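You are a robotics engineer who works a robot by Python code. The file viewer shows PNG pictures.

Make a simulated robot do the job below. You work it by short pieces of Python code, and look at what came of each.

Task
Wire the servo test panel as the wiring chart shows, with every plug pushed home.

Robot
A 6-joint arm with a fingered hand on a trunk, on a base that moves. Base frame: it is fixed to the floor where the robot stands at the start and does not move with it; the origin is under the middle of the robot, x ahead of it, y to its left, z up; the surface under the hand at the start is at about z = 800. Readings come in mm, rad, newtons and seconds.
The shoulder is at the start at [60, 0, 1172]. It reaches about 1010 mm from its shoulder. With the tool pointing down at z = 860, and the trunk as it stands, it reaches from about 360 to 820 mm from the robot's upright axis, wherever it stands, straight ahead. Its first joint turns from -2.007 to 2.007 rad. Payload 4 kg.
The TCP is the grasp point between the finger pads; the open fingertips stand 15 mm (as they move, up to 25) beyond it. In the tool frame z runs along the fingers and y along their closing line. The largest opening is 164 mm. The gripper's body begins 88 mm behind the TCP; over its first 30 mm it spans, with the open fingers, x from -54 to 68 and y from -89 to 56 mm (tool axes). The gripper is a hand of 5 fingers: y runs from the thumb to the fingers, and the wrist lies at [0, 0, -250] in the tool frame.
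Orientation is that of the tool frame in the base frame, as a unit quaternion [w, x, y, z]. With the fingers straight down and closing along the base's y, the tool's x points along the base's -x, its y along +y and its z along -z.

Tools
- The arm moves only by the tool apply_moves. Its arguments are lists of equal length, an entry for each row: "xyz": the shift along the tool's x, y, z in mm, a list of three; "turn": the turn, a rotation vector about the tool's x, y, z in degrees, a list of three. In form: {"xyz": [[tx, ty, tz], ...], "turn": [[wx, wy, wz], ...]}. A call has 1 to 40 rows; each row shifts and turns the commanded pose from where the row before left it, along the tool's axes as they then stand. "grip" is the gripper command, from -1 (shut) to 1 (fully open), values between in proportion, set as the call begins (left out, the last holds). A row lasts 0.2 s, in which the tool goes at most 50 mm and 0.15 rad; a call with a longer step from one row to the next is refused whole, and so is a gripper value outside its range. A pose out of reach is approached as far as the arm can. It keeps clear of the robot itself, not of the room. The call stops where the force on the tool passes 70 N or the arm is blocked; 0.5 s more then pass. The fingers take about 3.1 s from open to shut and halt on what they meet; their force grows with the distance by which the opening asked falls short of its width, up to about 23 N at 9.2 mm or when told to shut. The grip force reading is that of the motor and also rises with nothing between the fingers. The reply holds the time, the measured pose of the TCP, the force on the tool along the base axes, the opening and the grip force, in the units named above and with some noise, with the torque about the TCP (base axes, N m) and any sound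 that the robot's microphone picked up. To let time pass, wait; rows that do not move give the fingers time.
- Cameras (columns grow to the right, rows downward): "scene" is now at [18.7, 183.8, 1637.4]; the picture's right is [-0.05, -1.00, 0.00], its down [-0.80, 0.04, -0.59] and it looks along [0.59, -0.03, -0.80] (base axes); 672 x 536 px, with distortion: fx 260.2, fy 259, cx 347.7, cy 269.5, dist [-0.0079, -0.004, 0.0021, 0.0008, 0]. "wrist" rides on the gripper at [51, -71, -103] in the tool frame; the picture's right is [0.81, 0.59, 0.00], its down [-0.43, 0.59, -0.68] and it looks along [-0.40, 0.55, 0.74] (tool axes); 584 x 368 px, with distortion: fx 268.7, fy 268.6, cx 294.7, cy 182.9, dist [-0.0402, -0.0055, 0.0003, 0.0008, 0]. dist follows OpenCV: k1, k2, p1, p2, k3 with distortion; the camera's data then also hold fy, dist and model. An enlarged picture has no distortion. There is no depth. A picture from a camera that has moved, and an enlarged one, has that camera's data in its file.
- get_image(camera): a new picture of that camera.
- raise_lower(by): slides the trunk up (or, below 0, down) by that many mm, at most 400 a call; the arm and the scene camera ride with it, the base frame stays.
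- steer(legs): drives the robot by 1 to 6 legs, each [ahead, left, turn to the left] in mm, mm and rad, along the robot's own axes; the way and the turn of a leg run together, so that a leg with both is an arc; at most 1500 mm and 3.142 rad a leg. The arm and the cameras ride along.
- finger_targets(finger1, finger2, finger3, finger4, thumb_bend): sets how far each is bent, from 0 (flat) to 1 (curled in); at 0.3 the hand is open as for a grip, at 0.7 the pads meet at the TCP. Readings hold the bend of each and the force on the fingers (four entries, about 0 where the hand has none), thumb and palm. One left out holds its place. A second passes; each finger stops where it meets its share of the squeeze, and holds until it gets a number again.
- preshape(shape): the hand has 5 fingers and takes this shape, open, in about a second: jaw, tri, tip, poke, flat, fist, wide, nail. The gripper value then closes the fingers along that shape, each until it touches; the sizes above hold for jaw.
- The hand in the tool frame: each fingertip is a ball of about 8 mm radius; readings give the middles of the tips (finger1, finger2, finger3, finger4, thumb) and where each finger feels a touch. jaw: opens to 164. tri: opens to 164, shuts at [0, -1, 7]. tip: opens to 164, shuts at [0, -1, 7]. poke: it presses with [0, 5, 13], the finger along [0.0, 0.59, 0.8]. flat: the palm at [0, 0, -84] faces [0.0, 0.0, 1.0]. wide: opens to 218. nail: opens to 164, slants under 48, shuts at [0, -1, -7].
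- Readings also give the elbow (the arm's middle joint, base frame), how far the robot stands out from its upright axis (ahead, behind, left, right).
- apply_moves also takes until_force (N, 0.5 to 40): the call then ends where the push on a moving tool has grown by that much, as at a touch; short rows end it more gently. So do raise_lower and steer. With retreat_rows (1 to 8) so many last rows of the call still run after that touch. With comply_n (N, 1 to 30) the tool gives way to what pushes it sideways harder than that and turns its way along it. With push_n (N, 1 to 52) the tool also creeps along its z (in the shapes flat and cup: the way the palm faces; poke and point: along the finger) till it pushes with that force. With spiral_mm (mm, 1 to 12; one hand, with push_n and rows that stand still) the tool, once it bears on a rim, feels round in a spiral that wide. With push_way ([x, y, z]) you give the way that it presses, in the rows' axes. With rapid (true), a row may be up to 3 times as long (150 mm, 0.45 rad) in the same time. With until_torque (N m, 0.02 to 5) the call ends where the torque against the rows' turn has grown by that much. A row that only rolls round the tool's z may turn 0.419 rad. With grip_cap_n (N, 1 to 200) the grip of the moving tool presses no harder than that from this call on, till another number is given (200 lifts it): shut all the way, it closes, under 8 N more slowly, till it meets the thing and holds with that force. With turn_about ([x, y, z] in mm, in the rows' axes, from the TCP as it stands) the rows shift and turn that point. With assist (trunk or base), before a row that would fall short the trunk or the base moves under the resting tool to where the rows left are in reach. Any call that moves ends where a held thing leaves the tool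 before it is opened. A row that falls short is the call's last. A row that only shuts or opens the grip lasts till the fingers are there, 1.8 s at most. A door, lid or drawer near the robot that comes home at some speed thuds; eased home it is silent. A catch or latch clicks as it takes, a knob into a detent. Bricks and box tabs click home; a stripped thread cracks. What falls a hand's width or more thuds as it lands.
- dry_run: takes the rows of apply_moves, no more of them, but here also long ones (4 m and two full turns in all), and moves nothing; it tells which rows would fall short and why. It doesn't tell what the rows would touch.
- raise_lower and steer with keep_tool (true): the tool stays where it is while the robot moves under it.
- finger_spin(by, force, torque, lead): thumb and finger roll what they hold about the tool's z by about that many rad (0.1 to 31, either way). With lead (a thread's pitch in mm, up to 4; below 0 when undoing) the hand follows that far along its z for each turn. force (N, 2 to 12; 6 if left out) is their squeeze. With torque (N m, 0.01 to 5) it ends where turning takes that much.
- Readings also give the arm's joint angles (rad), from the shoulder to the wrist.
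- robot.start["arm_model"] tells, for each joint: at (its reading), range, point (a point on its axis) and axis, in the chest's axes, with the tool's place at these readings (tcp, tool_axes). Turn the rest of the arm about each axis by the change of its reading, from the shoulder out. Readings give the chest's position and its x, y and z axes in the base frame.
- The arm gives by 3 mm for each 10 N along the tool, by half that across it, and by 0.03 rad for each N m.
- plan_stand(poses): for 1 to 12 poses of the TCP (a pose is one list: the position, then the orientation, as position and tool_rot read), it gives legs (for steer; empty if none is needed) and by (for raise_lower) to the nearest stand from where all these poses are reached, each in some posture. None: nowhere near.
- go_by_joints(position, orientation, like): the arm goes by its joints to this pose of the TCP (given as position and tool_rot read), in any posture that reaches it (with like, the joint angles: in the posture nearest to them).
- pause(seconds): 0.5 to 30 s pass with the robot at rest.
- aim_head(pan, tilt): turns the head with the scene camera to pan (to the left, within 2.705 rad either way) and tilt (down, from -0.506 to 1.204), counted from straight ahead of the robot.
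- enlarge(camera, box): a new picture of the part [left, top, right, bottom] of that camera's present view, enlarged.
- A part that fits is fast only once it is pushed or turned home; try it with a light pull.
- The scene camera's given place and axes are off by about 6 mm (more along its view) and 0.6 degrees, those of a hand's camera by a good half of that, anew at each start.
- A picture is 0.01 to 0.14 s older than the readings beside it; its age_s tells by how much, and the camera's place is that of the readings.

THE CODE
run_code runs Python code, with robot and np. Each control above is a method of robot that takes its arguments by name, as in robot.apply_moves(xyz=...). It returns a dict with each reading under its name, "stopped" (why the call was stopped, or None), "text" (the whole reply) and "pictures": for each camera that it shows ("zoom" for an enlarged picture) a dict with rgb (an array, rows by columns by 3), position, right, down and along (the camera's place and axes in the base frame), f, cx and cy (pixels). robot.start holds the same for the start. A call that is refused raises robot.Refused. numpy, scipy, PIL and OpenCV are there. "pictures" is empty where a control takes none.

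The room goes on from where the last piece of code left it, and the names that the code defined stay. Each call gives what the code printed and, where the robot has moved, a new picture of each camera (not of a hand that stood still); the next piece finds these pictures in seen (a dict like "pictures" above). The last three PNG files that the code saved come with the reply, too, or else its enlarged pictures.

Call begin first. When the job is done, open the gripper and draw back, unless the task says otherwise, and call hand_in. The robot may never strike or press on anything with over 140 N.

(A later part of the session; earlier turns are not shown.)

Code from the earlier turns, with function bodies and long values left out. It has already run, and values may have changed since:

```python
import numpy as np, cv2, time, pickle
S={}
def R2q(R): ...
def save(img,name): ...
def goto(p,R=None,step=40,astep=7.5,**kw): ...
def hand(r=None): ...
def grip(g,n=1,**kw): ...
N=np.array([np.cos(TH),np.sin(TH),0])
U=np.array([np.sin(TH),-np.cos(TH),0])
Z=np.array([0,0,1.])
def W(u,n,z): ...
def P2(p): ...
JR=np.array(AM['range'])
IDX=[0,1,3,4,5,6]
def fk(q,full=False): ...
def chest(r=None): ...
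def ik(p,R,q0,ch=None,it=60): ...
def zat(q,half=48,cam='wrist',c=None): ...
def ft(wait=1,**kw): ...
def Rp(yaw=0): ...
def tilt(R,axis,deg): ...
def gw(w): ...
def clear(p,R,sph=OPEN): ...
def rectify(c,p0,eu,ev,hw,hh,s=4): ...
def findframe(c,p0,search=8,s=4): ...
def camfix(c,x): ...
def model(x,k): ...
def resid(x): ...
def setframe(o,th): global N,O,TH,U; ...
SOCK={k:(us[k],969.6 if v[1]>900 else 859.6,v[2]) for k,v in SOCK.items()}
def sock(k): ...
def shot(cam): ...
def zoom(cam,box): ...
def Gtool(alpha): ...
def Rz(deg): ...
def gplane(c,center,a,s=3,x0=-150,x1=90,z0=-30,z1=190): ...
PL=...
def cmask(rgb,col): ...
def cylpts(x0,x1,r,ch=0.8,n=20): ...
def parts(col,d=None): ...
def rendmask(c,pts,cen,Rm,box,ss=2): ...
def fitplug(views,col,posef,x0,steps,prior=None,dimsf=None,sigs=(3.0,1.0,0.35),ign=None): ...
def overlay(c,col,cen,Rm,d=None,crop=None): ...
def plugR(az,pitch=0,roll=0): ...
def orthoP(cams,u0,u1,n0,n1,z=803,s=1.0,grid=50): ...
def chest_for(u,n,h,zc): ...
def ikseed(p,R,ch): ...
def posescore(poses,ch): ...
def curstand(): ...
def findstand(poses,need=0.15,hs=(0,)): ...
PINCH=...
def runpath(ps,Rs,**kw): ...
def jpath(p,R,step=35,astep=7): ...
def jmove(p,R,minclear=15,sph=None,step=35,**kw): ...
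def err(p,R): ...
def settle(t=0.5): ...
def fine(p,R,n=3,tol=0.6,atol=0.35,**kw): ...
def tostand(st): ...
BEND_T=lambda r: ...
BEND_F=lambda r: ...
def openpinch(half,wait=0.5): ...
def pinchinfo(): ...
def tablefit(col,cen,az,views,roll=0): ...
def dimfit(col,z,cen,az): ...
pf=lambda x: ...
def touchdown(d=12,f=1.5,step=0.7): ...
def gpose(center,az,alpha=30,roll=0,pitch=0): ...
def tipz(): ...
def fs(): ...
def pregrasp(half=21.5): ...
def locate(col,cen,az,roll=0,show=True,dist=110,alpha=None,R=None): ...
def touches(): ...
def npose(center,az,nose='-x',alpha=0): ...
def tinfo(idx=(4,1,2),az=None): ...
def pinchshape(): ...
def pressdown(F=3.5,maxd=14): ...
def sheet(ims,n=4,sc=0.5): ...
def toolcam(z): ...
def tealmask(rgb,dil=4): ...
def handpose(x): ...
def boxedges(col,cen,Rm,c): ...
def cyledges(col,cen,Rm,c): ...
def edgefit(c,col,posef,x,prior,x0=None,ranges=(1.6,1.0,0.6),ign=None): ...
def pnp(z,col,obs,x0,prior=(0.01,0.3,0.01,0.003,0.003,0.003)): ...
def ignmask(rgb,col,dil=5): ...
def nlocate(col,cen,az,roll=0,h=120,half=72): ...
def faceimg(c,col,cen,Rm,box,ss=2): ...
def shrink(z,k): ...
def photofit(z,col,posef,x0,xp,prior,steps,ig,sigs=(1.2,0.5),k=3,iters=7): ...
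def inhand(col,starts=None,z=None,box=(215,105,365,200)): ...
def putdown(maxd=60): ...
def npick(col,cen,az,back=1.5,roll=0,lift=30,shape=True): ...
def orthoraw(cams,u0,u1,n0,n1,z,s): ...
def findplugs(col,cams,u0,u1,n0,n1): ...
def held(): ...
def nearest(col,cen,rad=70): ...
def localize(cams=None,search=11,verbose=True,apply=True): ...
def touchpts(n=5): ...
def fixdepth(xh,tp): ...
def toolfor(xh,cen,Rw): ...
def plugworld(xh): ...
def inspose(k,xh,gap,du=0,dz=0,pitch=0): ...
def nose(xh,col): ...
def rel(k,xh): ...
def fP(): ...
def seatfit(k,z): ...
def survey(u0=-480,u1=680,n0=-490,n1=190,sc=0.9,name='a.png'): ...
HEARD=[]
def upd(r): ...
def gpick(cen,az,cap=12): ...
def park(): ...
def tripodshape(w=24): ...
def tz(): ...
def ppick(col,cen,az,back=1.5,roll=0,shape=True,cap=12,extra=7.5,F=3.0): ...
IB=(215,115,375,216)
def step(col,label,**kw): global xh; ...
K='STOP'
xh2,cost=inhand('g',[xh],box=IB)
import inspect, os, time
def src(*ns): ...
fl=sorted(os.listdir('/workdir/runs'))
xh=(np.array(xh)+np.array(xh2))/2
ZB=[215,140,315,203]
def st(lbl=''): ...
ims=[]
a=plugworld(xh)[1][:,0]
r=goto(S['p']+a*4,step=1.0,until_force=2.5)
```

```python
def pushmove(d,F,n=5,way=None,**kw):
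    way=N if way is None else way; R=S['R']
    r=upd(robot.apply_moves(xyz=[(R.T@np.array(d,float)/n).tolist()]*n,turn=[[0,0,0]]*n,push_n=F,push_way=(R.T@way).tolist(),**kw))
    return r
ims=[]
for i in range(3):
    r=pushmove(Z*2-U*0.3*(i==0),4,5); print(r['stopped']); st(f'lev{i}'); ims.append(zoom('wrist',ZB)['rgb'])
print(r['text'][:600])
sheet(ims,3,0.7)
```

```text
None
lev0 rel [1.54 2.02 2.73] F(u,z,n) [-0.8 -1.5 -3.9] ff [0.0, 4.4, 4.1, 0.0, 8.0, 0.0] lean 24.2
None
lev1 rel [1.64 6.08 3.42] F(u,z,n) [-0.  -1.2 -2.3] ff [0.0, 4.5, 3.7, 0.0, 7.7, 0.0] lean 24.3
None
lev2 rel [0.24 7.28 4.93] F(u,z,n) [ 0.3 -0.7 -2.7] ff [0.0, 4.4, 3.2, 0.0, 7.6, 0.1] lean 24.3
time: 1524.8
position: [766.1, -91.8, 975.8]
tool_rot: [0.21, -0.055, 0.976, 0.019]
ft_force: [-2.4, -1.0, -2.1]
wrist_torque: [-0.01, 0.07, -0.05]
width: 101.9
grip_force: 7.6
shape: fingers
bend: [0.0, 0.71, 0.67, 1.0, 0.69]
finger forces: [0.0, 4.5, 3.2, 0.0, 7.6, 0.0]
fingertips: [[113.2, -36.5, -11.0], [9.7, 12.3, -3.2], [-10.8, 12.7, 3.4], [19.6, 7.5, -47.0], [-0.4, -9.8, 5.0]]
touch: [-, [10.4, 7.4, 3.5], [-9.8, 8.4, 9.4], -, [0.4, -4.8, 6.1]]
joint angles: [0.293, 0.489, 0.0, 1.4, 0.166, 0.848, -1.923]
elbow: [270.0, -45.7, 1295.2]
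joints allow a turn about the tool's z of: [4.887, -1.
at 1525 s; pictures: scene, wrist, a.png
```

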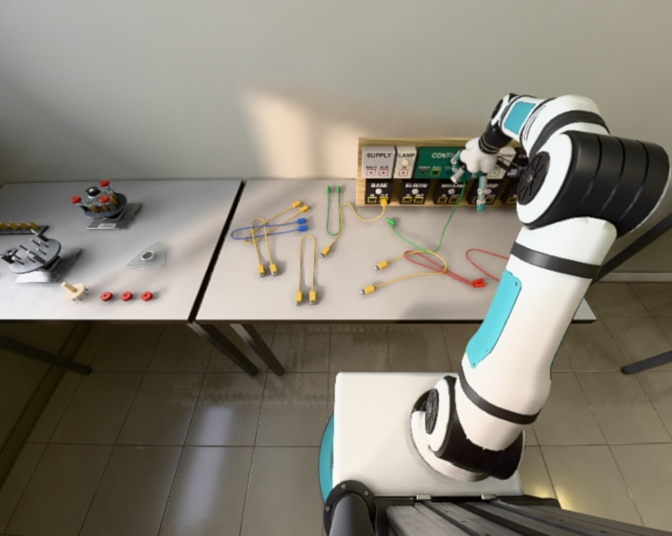

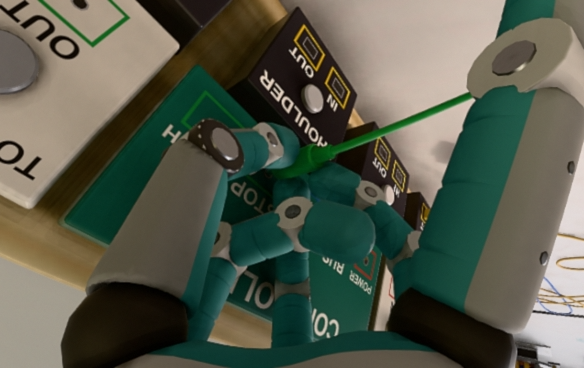

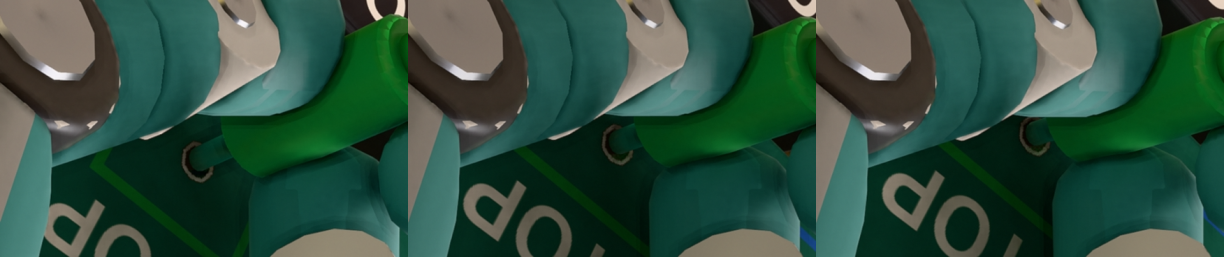

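```python
ims=[]
for i in range(3):
    r=pushmove(Z*0,6,4); st(f'push{i}'); ims.append(zoom('wrist',ZB)['rgb'])
    if S['r']['finger forces'][3]>0.7: break
print(tinfo())
sheet(ims,3,0.7)
```

```text
push0 rel [2.03 8.88 5.88] F(u,z,n) [ 0.4 -0.5 -5.4] ff [0.0, 4.7, 5.0, 0.0, 7.8, 0.0] lean 24.3
push1 rel [2.   8.94 5.99] F(u,z,n) [ 0.3 -0.1 -6.1] ff [0.0, 4.7, 5.4, 0.0, 7.8, 0.0] lean 24.5
push2 rel [2.   8.94 5.99] F(u,z,n) [ 0.1 -0.1 -5.9] ff [0.0, 4.7, 5.5, 0.0, 7.8, 0.1] lean 24.5
4:[-0.4, -9.8, 5.0] z972.9 f7.8 d[1.4, 5.6, 1.4] | 1:[9.7, 13.2, -2.7] z976.0 f4.7 d[0.6, -6.3, 7.0] | 2:[-10.7, 12.5, 3.1] z979.2 f5.5 d[1.0, -4.3, 5.6]
at 1530 s; pictures: scene, wrist, a.png
```

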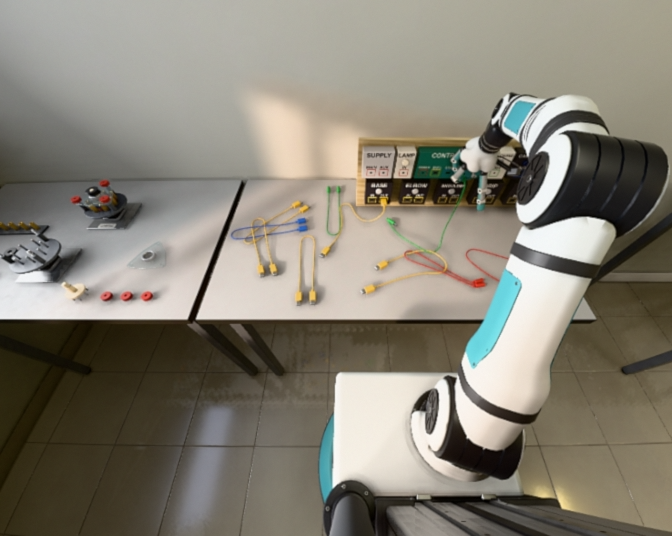

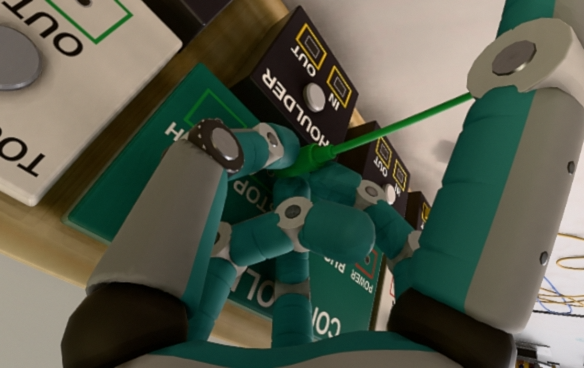

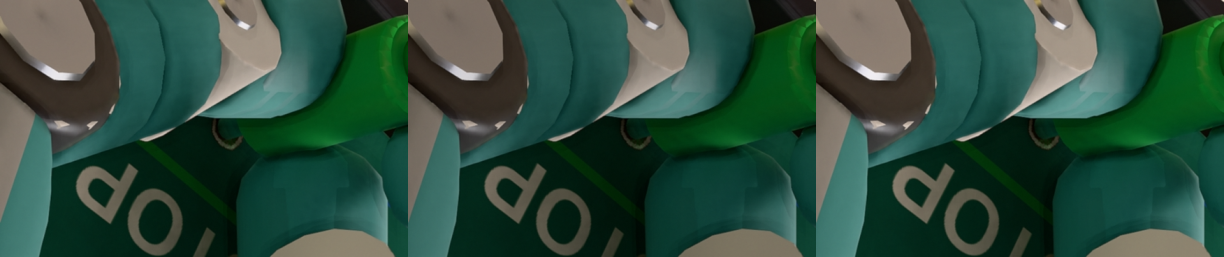

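```python
x3,c=inhand('g',[xh+[0,0,0,0,14,0],xh+[2,0,0,0,20,0]],box=IB); ims=[S['ov']]
cw,Rw=plugworld(x3); a=Rw[:,0]; print(x3.round(1),c,'yaw',np.degrees(np.arctan2(-a@U,a@N)).round(1),'pitch',np.degrees(np.arcsin(a[2])).round(1),rel(K,x3))
r=pushmove(-Z*2.5-U*1.5,7,6); st('c'); ims.append(zoom('wrist',ZB)['rgb'])
r=pushmove(Z*0,8,4); st('c'); ims.append(zoom('wrist',ZB)['rgb'])
sheet(ims,3,0.7)
```

```text
[ 0.5  0.7  7.4 -3.5 13.8  0. ] 0.40536628010579534 yaw -5.1 pitch 10.5 [4.96 5.85 4.91]
c rel [1.48 7.56 6.64] F(u,z,n) [ 1.3  3.4 -5.6] ff [0.0, 0.0, 7.3, 0.0, 8.2, 0.0] lean 24.7
c rel [1.6  7.54 6.83] F(u,z,n) [-0.   3.3 -6.7] ff [0.1, 0.1, 8.3, 0.0, 7.4, 0.0] lean 24.5
at 1534 s; pictures: scene, wrist, a.png
```

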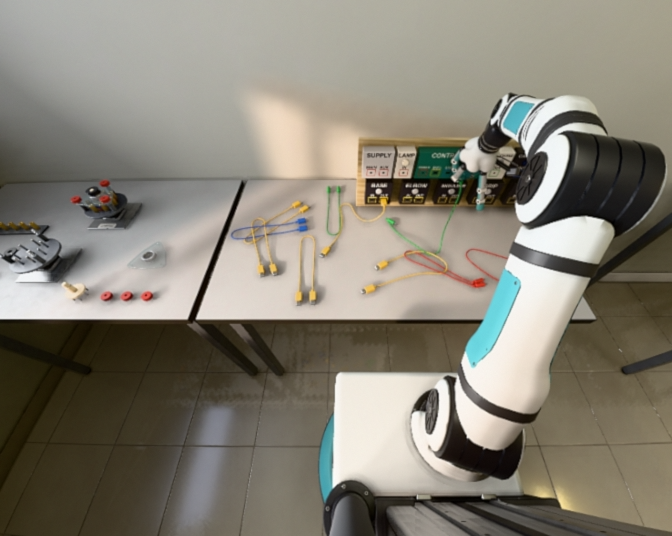

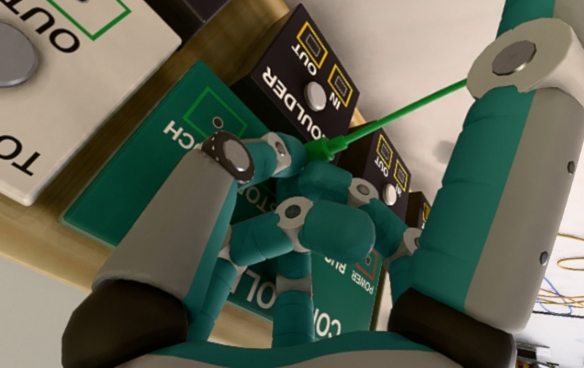

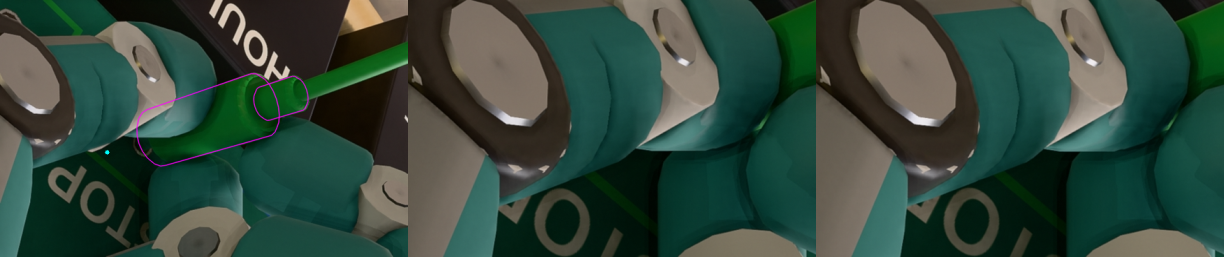

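```python
hand(); print(tinfo()); print(S['r']['touch'])
tp=np.array(S['r']['fingertips']); print((P2(S['p']+tp@S['R'].T)-[SOCK[K][0],-35,SOCK[K][1]]).round(1))
c=shot('scene'); z=zat(sock(K),half=45,cam='scene',c=c); save(z['rgb'],'b.png'); save(zoom('wrist',[230,110,380,205])['rgb'],'a.png')
```

```text
fingers w 103.4 bend [0.0, 0.74, 0.66, 1.0, 0.72] tips [[113.2, -36.5, -11.0], [6.8, 8.1, -7.5], [-8.7, 12.7, 6.7], [19.6, 7.5, -47.0], [-0.2, -4.3, 4.4]]
4:[-0.2, -4.3, 4.4] z972.0 f7.4 d[0.3, 2.9, 4.4] | 1:[6.8, 8.1, -7.5] z980.1 f0.1 dNone | 2:[-8.7, 12.7, 6.7] z973.7 f8.3 d[1.2, -4.0, 3.1]
[None, None, [-7.5, 8.7, 9.8], None, [0.1, -1.4, 8.8]]
[[  36.6 -132.2  -30.9]
 [  -5.2  -32.9   10.5]
 [  -9.5  -12.8    4.1]
 [  -4.9  -60.9   41.2]
 [   7.3  -21.9    2.4]]
at 1534 s; pictures: b.png, a.png
```

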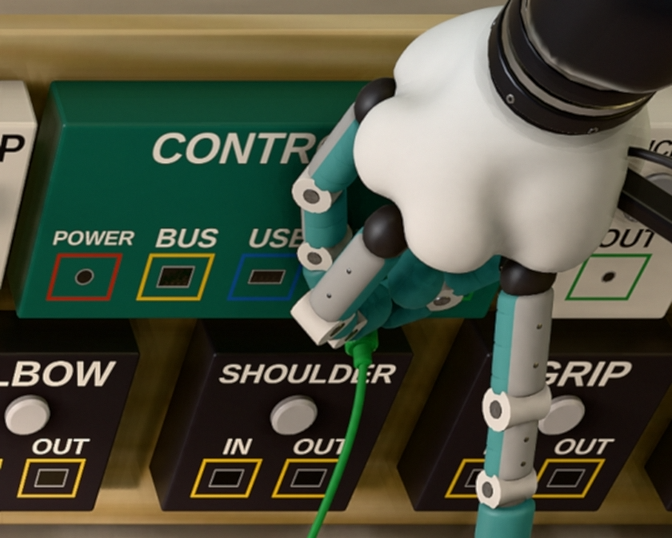

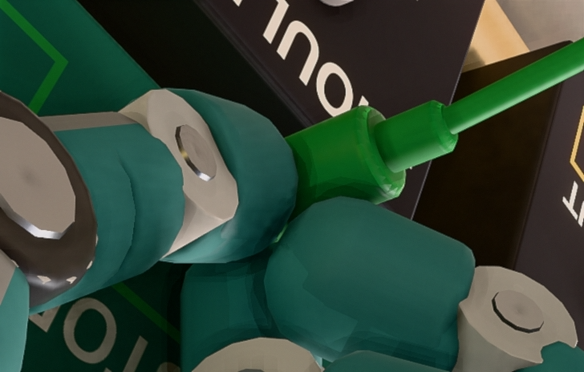

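```python
ims=[]
goto(S['p']-N*2.0+Z*1.0); st('ease'); print(tinfo())
ft(thumb_bend=0.6,finger2=0.62,finger3=0.62,wait=0.5); st('open'); print(tinfo()); ims.append(zoom('wrist',ZB)['rgb'])
ft(thumb_bend=0.6,finger2=0.6,finger3=0.6,wait=0.5); st('open'); ims.append(zoom('wrist',ZB)['rgb'])
goto(S['p']-S['R'][:,2]*35-N*10,step=5); settle()
ims.append(zat(sock(K)-N*15,50)['rgb'])
sheet(ims,3,0.7)
c=shot('scene'); z=zat(sock(K),half=45,cam='scene',c=c); save(z['rgb'],'b.png')
```

```text
ease rel [1.4  8.73 5.83] F(u,z,n) [ 0.9  3.2 -5.5] ff [0.1, 0.0, 7.3, 0.1, 6.4, 0.0] lean 24.8
4:[-0.2, -4.3, 4.4] z973.0 f6.4 d[-2.0, 3.8, 5.7] | 1:[6.8, 8.1, -7.5] z981.1 f0.0 dNone | 2:[-9.6, 12.1, 6.0] z975.7 f7.3 d[0.5, -4.6, 4.3]
open rel [2.2  5.98 4.19] F(u,z,n) [  3.9  -0.1 -11. ] ff [0.0, 0.0, 11.1, 0.0, 0.1, 0.0] lean 24.7
4:[-0.2, -28.5, 7.1] z967.5 f0.1 dNone | 1:[15.4, 19.9, 7.0] z961.8 f0.0 dNone | 2:[-13.7, 15.8, 5.9] z974.9 f11.1 d[-16.0, 13.2, -11.1]
open rel [2.53 5.62 4.35] F(u,z,n) [  3.9  -1.  -10.8] ff [0.1, 0.0, 11.0, 0.0, 0.1, 0.0] lean 24.6
at 1543 s; pictures: scene, wrist, a.png, b.png
```

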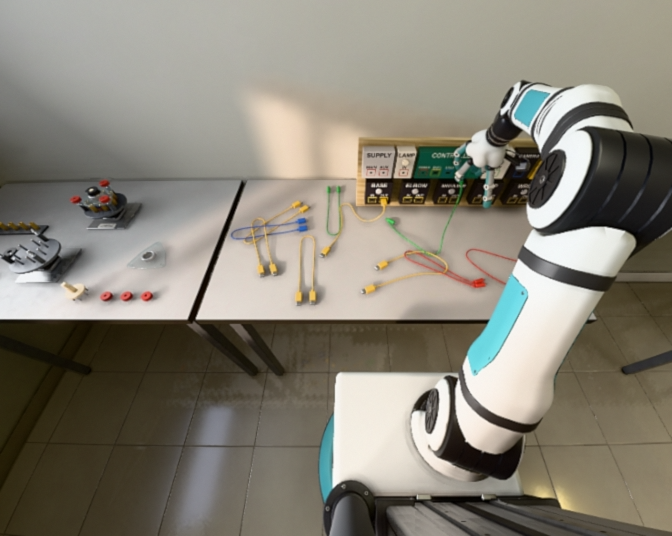

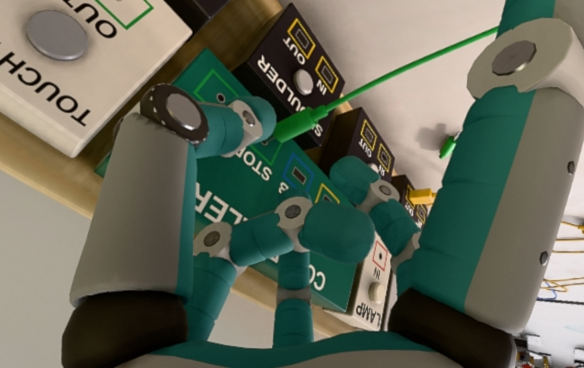

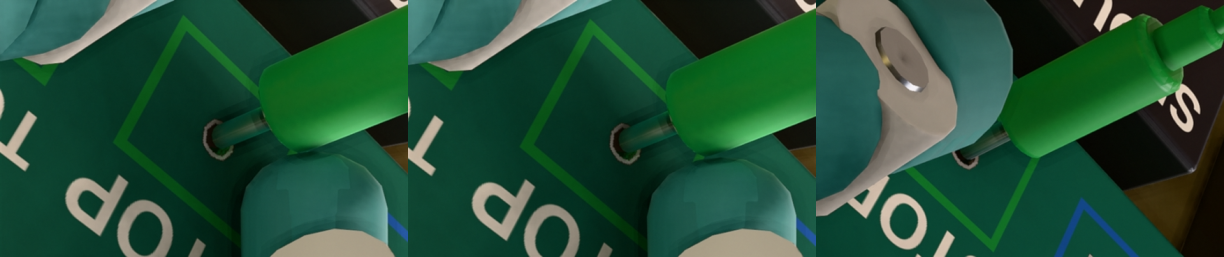

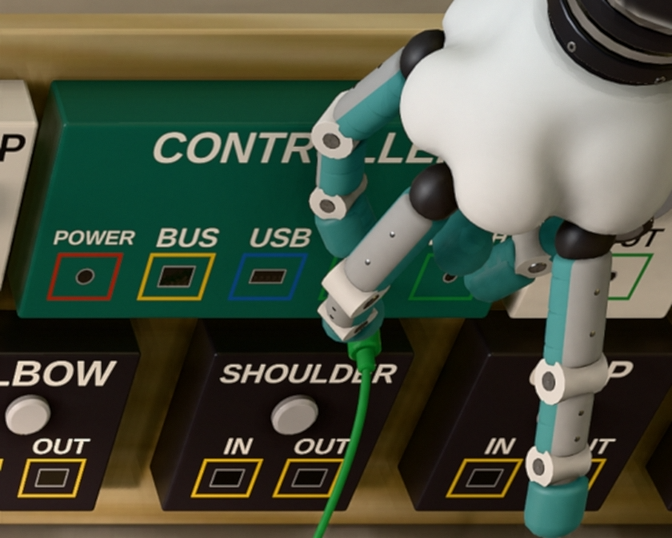

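```python
goto(S['p']-S['R'][:,2]*50-N*50+U*20,step=15); settle()
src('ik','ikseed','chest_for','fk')
print(JR, IDX, S['r']['trunk travel left (down, up)'], S['r']['chest position'], curstand()); print(PINCH)
for j in robot.start['arm_model'] if isinstance(robot.start['arm_model'],list) else [robot.start['arm_model']]: print(j)
c=shot('scene'); z=zat(sock(K),half=45,cam='scene',c=c); save(z['rgb'],'b.png')
```

```text
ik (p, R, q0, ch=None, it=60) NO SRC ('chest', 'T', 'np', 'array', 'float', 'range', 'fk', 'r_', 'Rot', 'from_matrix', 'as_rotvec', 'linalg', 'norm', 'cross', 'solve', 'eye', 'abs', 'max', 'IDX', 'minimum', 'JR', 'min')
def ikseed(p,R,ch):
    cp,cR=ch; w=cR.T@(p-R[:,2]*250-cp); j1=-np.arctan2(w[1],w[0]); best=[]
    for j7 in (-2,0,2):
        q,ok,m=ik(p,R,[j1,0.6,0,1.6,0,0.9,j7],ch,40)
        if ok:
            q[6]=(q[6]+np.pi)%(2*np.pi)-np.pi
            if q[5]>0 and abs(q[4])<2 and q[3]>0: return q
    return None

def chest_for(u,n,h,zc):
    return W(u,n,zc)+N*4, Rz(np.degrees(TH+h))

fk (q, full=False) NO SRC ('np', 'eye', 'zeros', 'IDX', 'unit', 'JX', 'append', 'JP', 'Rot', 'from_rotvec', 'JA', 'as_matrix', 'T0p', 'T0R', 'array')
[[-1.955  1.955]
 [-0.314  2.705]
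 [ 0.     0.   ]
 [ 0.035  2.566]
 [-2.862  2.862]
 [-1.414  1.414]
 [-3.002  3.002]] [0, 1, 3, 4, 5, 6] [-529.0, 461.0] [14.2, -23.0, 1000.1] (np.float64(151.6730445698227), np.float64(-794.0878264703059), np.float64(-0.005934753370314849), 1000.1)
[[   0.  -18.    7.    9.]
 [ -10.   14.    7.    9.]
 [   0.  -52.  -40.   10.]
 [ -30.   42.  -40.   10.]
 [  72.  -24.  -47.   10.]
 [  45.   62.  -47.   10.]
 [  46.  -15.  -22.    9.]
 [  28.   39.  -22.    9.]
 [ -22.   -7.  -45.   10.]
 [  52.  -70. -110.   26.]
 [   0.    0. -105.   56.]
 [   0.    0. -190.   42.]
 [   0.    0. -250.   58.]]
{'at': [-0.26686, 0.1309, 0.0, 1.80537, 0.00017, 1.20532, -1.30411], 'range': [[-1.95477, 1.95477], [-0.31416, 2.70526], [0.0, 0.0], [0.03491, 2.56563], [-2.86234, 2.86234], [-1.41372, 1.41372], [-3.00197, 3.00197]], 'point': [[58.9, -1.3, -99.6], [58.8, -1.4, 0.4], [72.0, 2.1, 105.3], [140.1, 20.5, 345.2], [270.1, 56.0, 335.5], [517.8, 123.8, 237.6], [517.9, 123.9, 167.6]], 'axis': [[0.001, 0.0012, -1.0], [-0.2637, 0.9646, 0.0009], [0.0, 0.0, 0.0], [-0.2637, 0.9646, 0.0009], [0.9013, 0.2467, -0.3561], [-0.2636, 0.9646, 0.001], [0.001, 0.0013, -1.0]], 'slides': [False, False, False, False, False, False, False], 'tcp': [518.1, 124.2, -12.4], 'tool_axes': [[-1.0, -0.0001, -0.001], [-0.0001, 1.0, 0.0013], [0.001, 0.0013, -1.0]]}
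at 1545 s; pictures: scene, wrist, b.png
```

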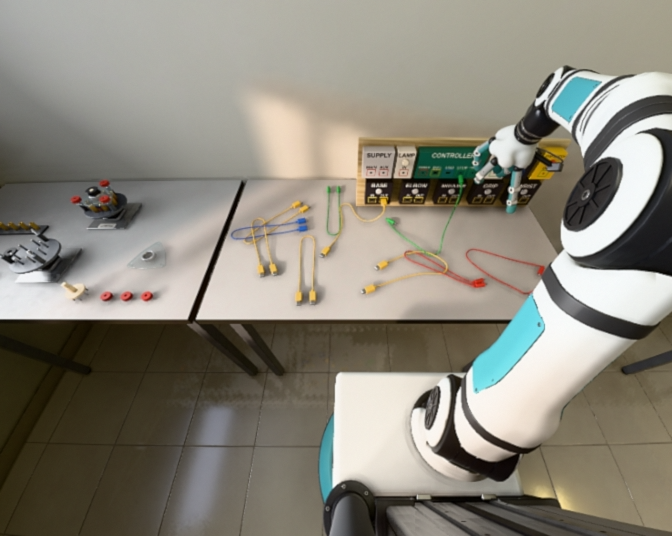

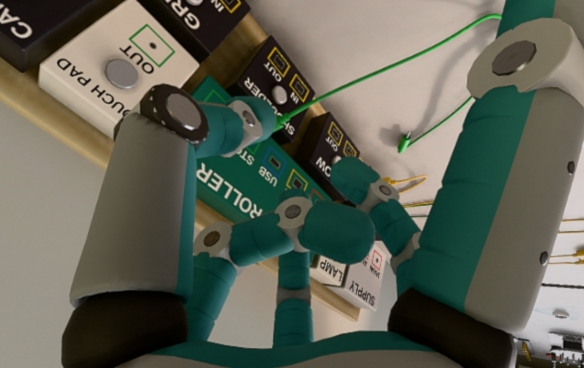

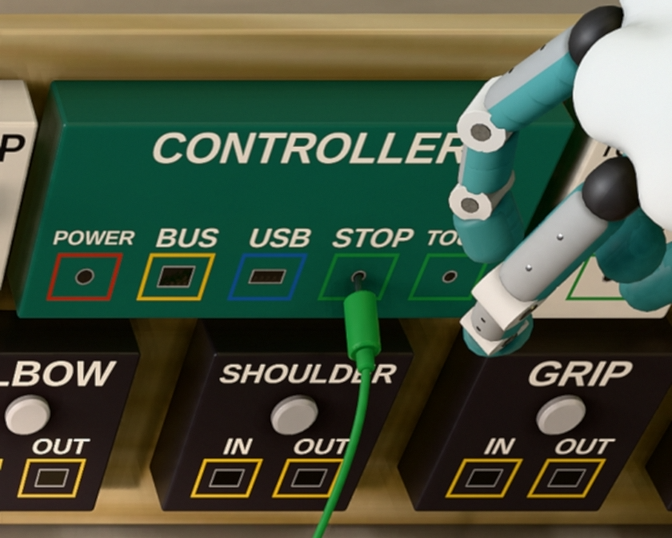

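```python
def ikany(p,R,ch=None,sgn=1):
    ch=ch or chest(); cp,cR=ch; w=cR.T@(p-R[:,2]*250-cp); j1=-np.arctan2(w[1],w[0]); out=[]
    for j7 in (-2,0,2):
        q,ok,m=ik(p,R,[j1,0.6,0,1.9,0,0.8*sgn,j7],ch,50)
        if ok:
            q[6]=(q[6]+np.pi)%(2*np.pi)-np.pi
            if q[5]*sgn>0 and abs(q[4])<1.7 and q[3]>0: return q
    return None
def Rax(lean=75,az=18): return tilt(Rp(az),U,lean)
def axpose(k,d,lean=75,az=18,du=0,dz=0):
    R=Rax(lean,az); return sock(k)-N*d+U*du+Z*dz-R[:,2]*7,R
for k,dus in (('STOP',(-170,0,170)),('SH_IN',(-170,0,170))):
  for n0 in (-795,-900):
    for zc in (1000,1150):
      for du in dus:
        ch=chest_for(SOCK[k][0]+du,n0,0,zc); p,R=axpose(k,22); p2=p-R[:,2]*110+Z*30
        print(k,n0,zc,du,ikany(p,R,ch,-1),ikany(p2,R,ch,-1))
print(ikany(*axpose('STOP',22),None,-1))
```

```text
STOP -795 1000 -170 [ 0.376  0.371  0.     2.054 -0.61  -0.667 -1.486] [ 0.484  0.027  0.     2.327 -0.82  -0.661 -1.32 ]
STOP -795 1000 0 [-0.003  0.303  0.     2.158  0.006 -0.628 -1.89 ] [-0.005 -0.083  0.     2.447  0.009 -0.531 -1.893]
STOP -795 1000 170 [-0.382  0.374  0.     2.051  0.62  -0.669 -2.292] [-0.491  0.031  0.     2.323  0.83  -0.666 -2.458]
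STOP -795 1150 -170 [ 0.376  0.718  0.     2.012 -0.458 -0.93  -1.701] [ 0.484  0.419  0.     2.351 -0.569 -0.985 -1.682]
STOP -795 1150 0 [-0.003  0.675  0.     2.114  0.004 -0.956 -1.887] [-0.004  0.358  0.     2.473  0.005 -0.998 -1.888]
STOP -795 1150 170 [-0.382  0.72   0.     2.008  0.466 -0.93  -2.074] [-0.491  0.422  0.     2.347  0.578 -0.986 -2.094]
STOP -900 1000 -170 [ 0.307  0.588  0.     1.701 -0.618 -0.527 -1.417] [ 0.377  0.26   0.     2.03  -0.731 -0.561 -1.339]
STOP -900 1000 0 [-0.003  0.529  0.     1.8    0.006 -0.495 -1.891] [-0.004  0.184  0.     2.134  0.008 -0.484 -1.892]
STOP -900 1000 170 [-0.312  0.59   0.     1.698  0.628 -0.529 -2.362] [-0.383  0.263  0.     2.027  0.741 -0.564 -2.44 ]
STOP -900 1150 -170 [ 0.307  0.877  0.     1.66  -0.447 -0.742 -1.629] [ 0.377  0.572  0.     2.051 -0.5   -0.835 -1.637]
STOP -900 1150 0 [-0.002  0.831  0.     1.759  0.004 -0.756 -1.888] [-0.003  0.519  0.     2.155  0.004 -0.841 -1.888]
STOP -900 1150 170 [-0.312  0.879  0.     1.657  0.454 -0.742 -2.148] [-0.383  0.574  0.     2.048  0.508 -0.836 -2.139]
SH_IN -795 1000 -170 [ 0.376  0.618  0.     2.039 -0.485 -0.865 -1.659] [ 0.484  0.302  0.     2.363 -0.612 -0.898 -1.609]
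SH_IN -795 1000 0 [-0.003  0.569  0.     2.142  0.004 -0.877 -1.888] [-0.004  0.226  0.     2.486  0.006 -0.878 -1.889]
SH_IN -795 1000 170 [-0.382  0.621  0.     2.035  0.492 -0.866 -2.117] [-0.491  0.306  0.     2.359  0.621 -0.899 -2.167]
SH_IN -795 1150 -170 [ 0.377  1.004  0.     1.88  -0.417 -1.071 -1.779] [ 0.485  0.757  0.     2.253 -0.505 -1.192 -1.82 ]
SH_IN -795 1150 0 [-0.003  0.976  0.     1.98   0.003 -1.123 -1.887] [-0.004  0.733  0.     2.367  0.004 -1.267 -1.886]
SH_IN -795 1150 170 [-0.381  1.006  0.     1.877  0.423 -1.07  -1.995] [-0.491  0.759  0.     2.249  0.512 -1.191 -1.954]
SH_IN -900 1000 -170 [ 0.307  0.792  0.     1.686 -0.476 -0.69  -1.59 ] [ 0.377  0.479  0.     2.062 -0.54  -0.764 -1.58 ]
SH_IN -900 1000 0 [-0.002  0.743  0.     1.785  0.004 -0.695 -1.889] [-0.003  0.419  0.     2.166  0.005 -0.752 -1.889]
SH_IN -900 1000 170 [-0.312  0.795  0.     1.683  0.484 -0.691 -2.188] [-0.383  0.481  0.     2.058  0.548 -0.765 -2.197]
SH_IN -900 1150 -170 [ 0.308  1.13   0.     1.528 -0.398 -0.853 -1.699] [ 0.378  0.849  0.     1.964 -0.435 -1.005 -1.745]
SH_IN -900 1150 0 [-0.002  1.091  0.     1.629  0.003 -0.887 -1.887] [-0.003  0.814  0.     2.066  0.003 -1.046 -1.887]
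SH_IN -900 1150 170 [-0.311  1.132  0.     1.525  0.404 -0.853 -2.077] [-0.382  0.851  0.     1.961  0.441 -1.005 -2.03 ]
[ 0.372  0.381  0.     2.037 -0.617 -0.663 -1.478]
at 1545 s; pictures: none, as the robot has not moved
```

```python
def qpose(q,ch=None):
    cp,cR=ch or chest(); a,b=fk(np.array(q,float))[:2]; return cp+cR@a,cR@b
COL=np.array([[24*np.cos(a),24*np.sin(a),7,9] for a in np.radians([-90,-18,54,126,198])]+[[55*np.cos(a),55*np.sin(a),-45,12] for a in np.radians([-90,-18,54,126,198])]+[[52,-70,-110,26],[0,0,-105,56],[0,0,-190,42],[0,0,-250,58]],float)
def qmove(p,R,sgn,sph=COL,minclear=40):
    q0=np.array(S['r']['joint angles']); q1=ikany(p,R,None,sgn)
    if q1 is None: raise Exception('no ik')
    cl=min(clear(*qpose(q0+s*(q1-q0)),sph) for s in np.linspace(0,1,25))
    if cl<minclear: raise Exception(f'clearance {cl}')
    r=upd(robot.go_by_joints(position=[float(v) for v in p],orientation=R2q(R),like=[float(v) for v in q1]))
    if r['stopped']: print('STOPPED',r['stopped'])
    return r
goto(W(SOCK[K][0]+30,-230,1070),step=25); settle()
upd(robot.preshape(shape='jaw')); settle(1.5); grip(gw(28),14,grip_cap_n=200); settle(); hand()
p,R=axpose(K,25); t0=S['r']['time']
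r=qmove(p-R[:,2]*120+Z*40,R,-1); print(r['time']-t0, r['joint angles'], err(p-R[:,2]*120+Z*40,R)); settle()
print(localize(apply=False))
```

```text
jaw w 27.7 bend [0.64, 0.63, 0.63, 0.63, 0.63] tips [[19.6, -6.7, 6.3], [13.1, 18.0, 6.8], [-12.4, 18.0, 7.0], [-20.7, -6.7, 7.1], [0.7, -22.2, 6.0]]
3.2000000000000455 [0.499, -0.019, 0.0, 2.335, -0.88, -0.646, -1.255] (np.float64(1.4138271731267174), np.float64(0.3155813316501574))
loc ['ELB_OUT', 'SH_IN'] du,dn,dz,dth [ 0.444 -0.728  0.207  0.002] sd [0.48 0.82 0.58] res 0.3
[ 0.444 -0.728  0.207  0.002]
at 1559 s; pictures: scene, wrist
```

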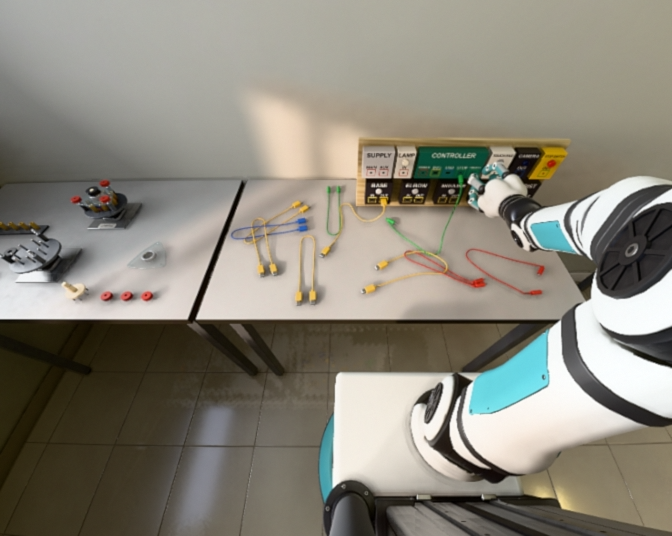

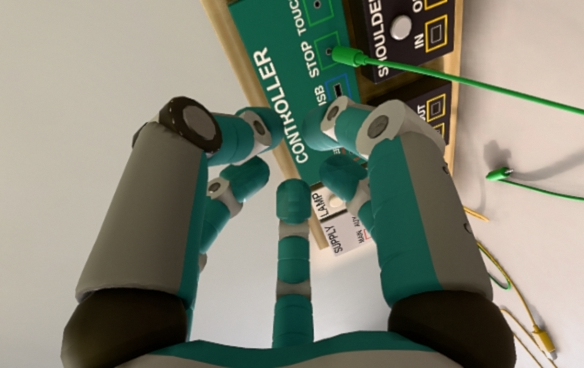

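```python
def sockpose(k):
    col=SOCK[k][2]; L=PL[col]['L']/2+PL[col]['tip']
    def f(x):  # depth,yaw,pitch,roll,du,dz
        Rm=plugR(x[1],x[2],x[3]); m=sock(k)+U*x[4]+Z*x[5]
        return m+Rm[:,0]*(x[0]-L),Rm
    return f
def sockfit(k,z=None,starts=((5,0,6),(10,0,0))):
    col=SOCK[k][2]; z=z or zat(sock(k)-N*18,55); ig=ignmask(z['rgb'],col); cyl=PL[col]['kind']=='cyl'; res=[]
    for s in starts:
        x0=np.array([s[0],s[1],s[2],0,0,0.])
        res.append(photofit(z,col,sockpose(k),x0,[s[0],0,2,0,0,0],[.01,.05,.05,5 if cyl else .3,1.2,1.2],[.35,1,1,1.5,.3,.3],ig,sigs=(2.0,1.0,0.5)))
    res.sort(key=lambda r:r[1]); x,c=res[0]; S['ov']=overlay(z,col,*sockpose(k)(x)); return x,c
p,R=axpose(K,25)
safe2=lambda p,R,**kw:goto(p,R,**kw)
goto(p-R[:,2]*50+Z*12,R,step=15); settle(0.8)
print(localize(apply=False)); x,c=sockfit(K); print(x.round(1),c); save(S['ov'],'a.png')
c=shot('scene'); z=zat(sock(K)-N*50,half=45,cam='scene',c=c); save(z['rgb'],'b.png')
```

```text
loc ['AUX', 'LAMP', 'TOUCH', 'SH_IN'] du,dn,dz,dth [ 1.047  0.255 -0.027  0.001] sd [0.32 0.37 0.19] res 1.2
[ 1.047  0.255 -0.027  0.001]
[ 2.8  5.7 10.1  0.   0.  -0. ] 0.8525613647798977
at 1561 s; pictures: scene, wrist, a.png, b.png
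```

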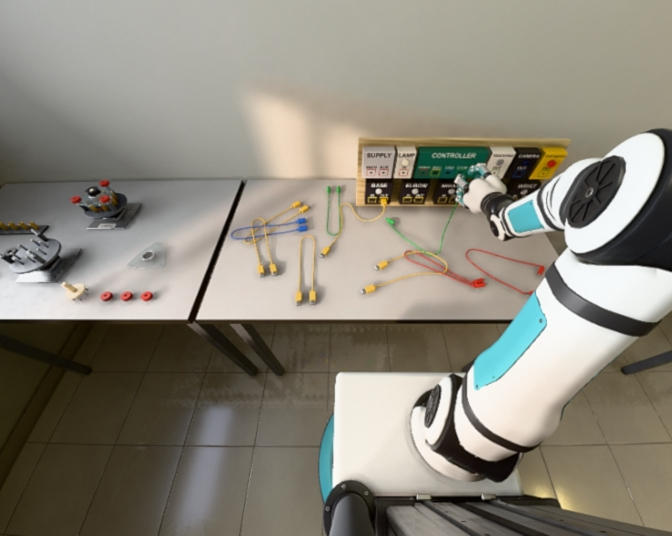

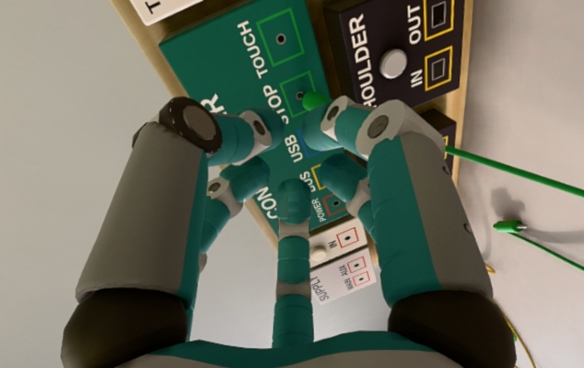

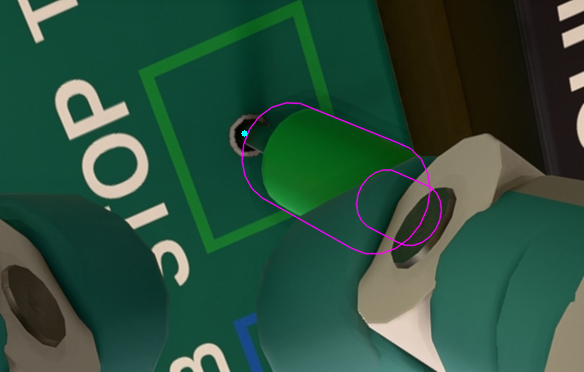

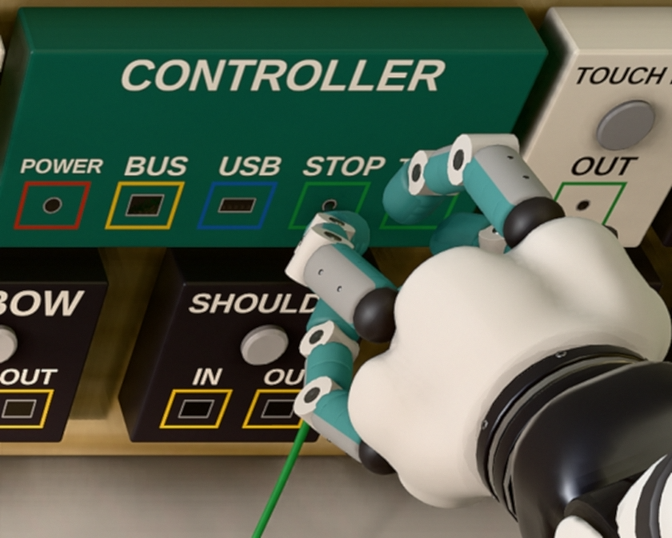

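```python
goto(p-R[:,2]*50+Z*45,R,step=15); settle(0.8)
print(localize(apply=False)); x,c=sockfit(K,starts=((3,0,12),(5,0,6),(3,0,20))); print(x.round(1),c); save(S['ov'],'a.png')
```

```text
loc ['ELB_IN', 'ELB_OUT', 'SH_IN'] du,dn,dz,dth [ 1.161 -0.647  0.041  0.001] sd [0.44 0.49 0.44] res 0.2
[ 1.161 -0.647  0.041  0.001]
[ 0.8 -2.1 16.1  0.   0.  -0.1] 2.4575933096513247
at 1563 s; pictures: scene, wrist, a.png
```

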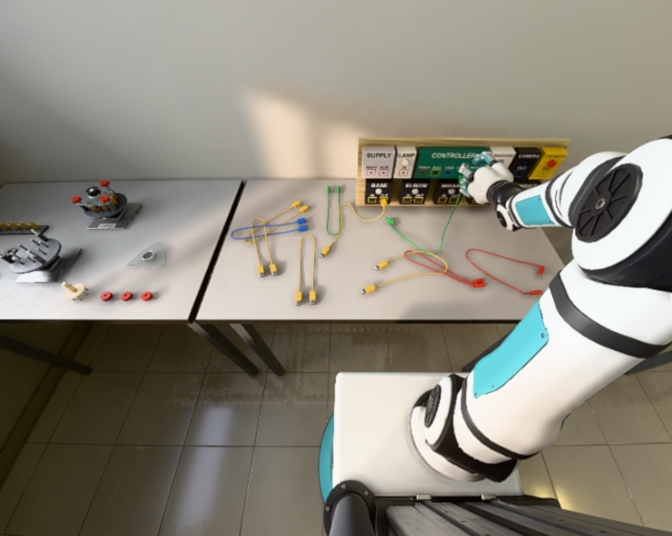

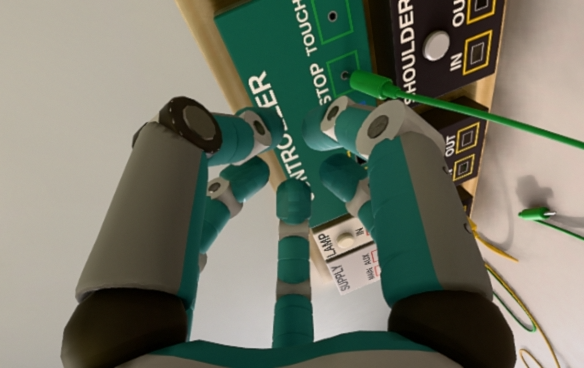

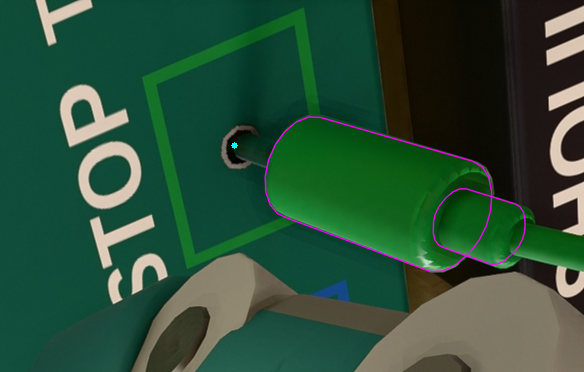

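```python
ims=[]; AB=[225,95,375,190]
p,R=axpose(K,60,88,18,du=0.5,dz=35); goto(p,R,step=10,astep=4); settle()
p,R=axpose(K,60,88,18,du=0.5,dz=-7); goto(p,R,step=4); print(fine(p,R),fP(),S['r']['finger forces']); ims.append(zoom('wrist',AB)['rgb'])
p,R=axpose(K,44,88,18,du=0.5,dz=-7); goto(p,R,step=3); print(fine(p,R),fP(),S['r']['finger forces']); ims.append(zoom('wrist',AB)['rgb'])
sheet(ims,2,1.0)
```

```text
(np.float64(0.8447085444006053), np.float64(0.45850493745234355)) [ 0.2  0.1 -0.5] [0.0, 0.1, 0.0, 0.1, 0.0, 0.0]
(np.float64(1.7929545783923089), np.float64(0.5494162622162253)) [-0.4 -0.1 -0.1] [0.0, 0.1, 0.0, 0.0, 0.1, 0.0]
at 1576 s; pictures: scene, wrist, a.png
```

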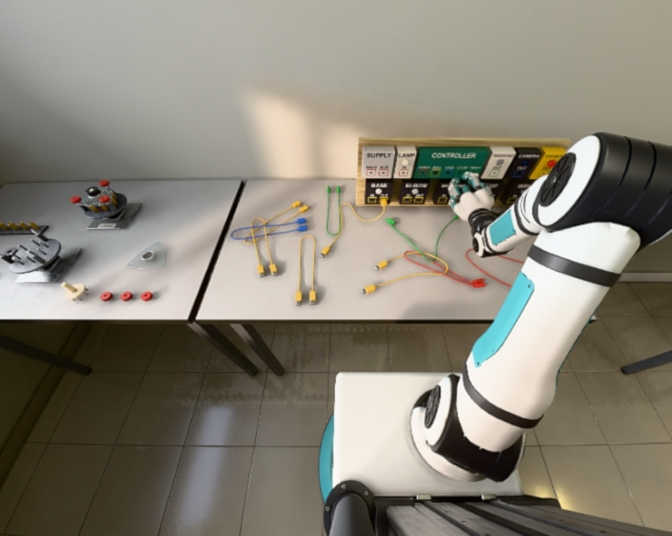

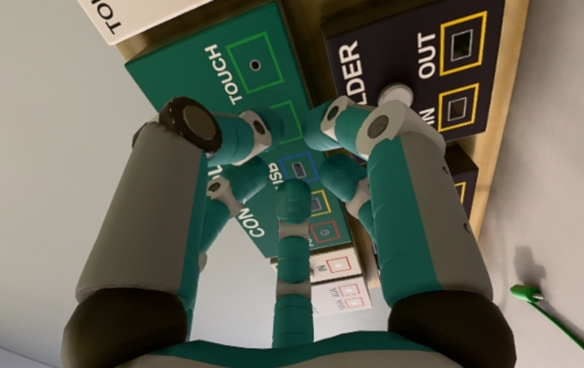

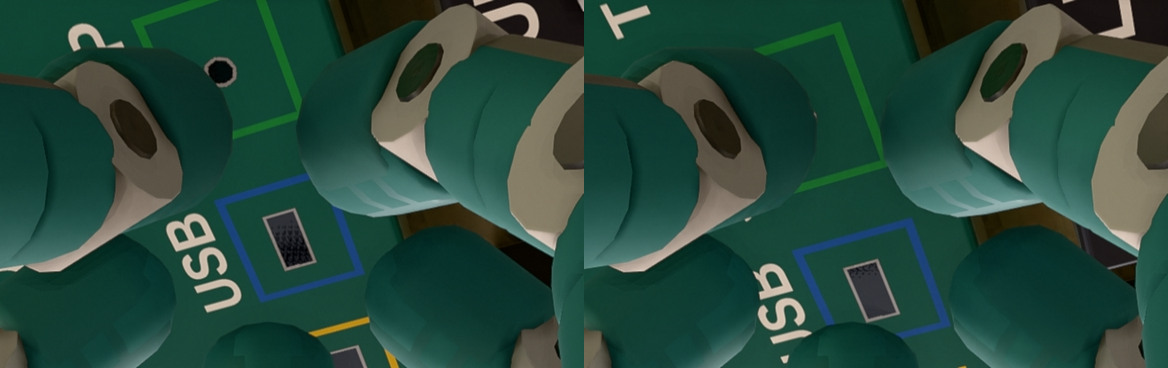

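```python
p,R=axpose(K,25); goto(S['p']-N*60+Z*30,step=15); goto(p-R[:,2]*130+Z*60,R,step=20); settle()
p,R=npose(W(560,-330,1080),0); qmove(p,R,1); settle(); print(S['r']['joint angles'],HEARD[-3:])
upd(robot.raise_lower(by=200.)); settle()
p,R=npose(W(640,-420,1150),-60); jmove(p,R); settle()
cams=survey(-400,680,-490,150,1.1)
```

```text
Traceback (most recent call last):
  File "code131", line 2, in <module>
    p,R=npose(W(560,-330,1080),0); qmove(p,R,1); settle(); print(S['r']['joint angles'],HEARD[-3:])
                                   ~~~~~^^^^^^^
  File "code127", line 9, in qmove
    r=upd(robot.go_by_joints(position=[float(v) for v in p],orientation=R2q(R),like=[float(v) for v in q1]))
          ~~~~~~~~~~~~~~~~~~^^^^^^^^^^^^^^^^^^^^^^^^^^^^^^^^^^^^^^^^^^^^^^^^^^^^^^^^^^^^^^^^^^^^^^^^^^^^^^^
Refused: it found no way there; nothing moved
at 1580 s; pictures: scene, wrist
```

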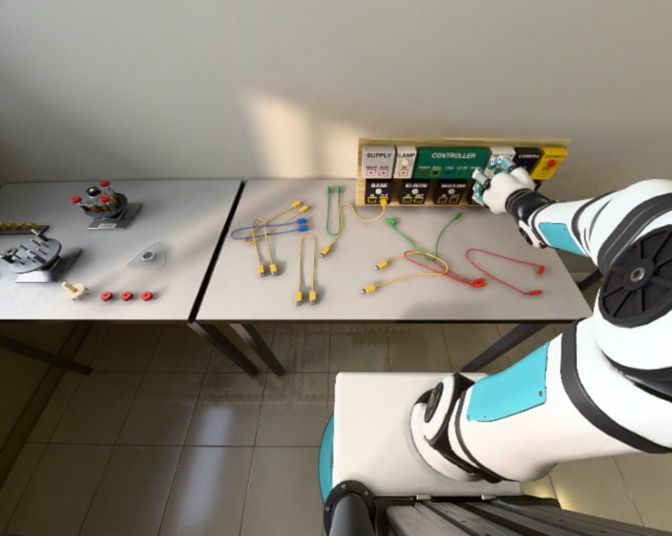

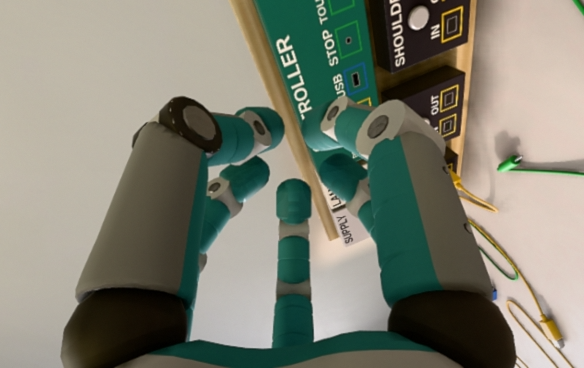

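```python
print(ikany(*npose(W(560,-330,1080),0),None,1))
def qmove(p,R,sgn,sph=COL,minclear=40):
    q0=np.array(S['r']['joint angles']); q1=ikany(p,R,None,sgn)
    if q1 is None: raise Exception('no ik')
    m=np.minimum(q1-JR[:,0],JR[:,1]-q1)[IDX].min()
    if m<0.04: raise Exception(f'limit {q1}')
    cl=min(clear(*qpose(q0+s*(q1-q0)),sph) for s in np.linspace(0,1,25))
    if cl<minclear: raise Exception(f'clearance {cl}')
    r=upd(robot.go_by_joints(position=[float(v) for v in p],orientation=R2q(R),like=[float(v) for v in q1]))
    if r['stopped']: print('STOPPED',r['stopped'])
    return r
qmove(W(420,-220,1020),tilt(Rp(0),U,22),1); settle(); print(S['r']['joint angles'],HEARD[-3:])
upd(robot.raise_lower(by=200.)); settle()
p,R=npose(W(640,-420,1120),-60); jmove(p,R); settle()
cams=survey(-400,680,-490,150,1.1)
```

```text
[ 0.781  0.39   0.     1.25  -0.001  1.501 -2.358]
[0.565, 0.187, 0.0, 1.698, 0.253, 0.939, -2.258] []
at 1590 s; pictures: scene, wrist, a.png
```

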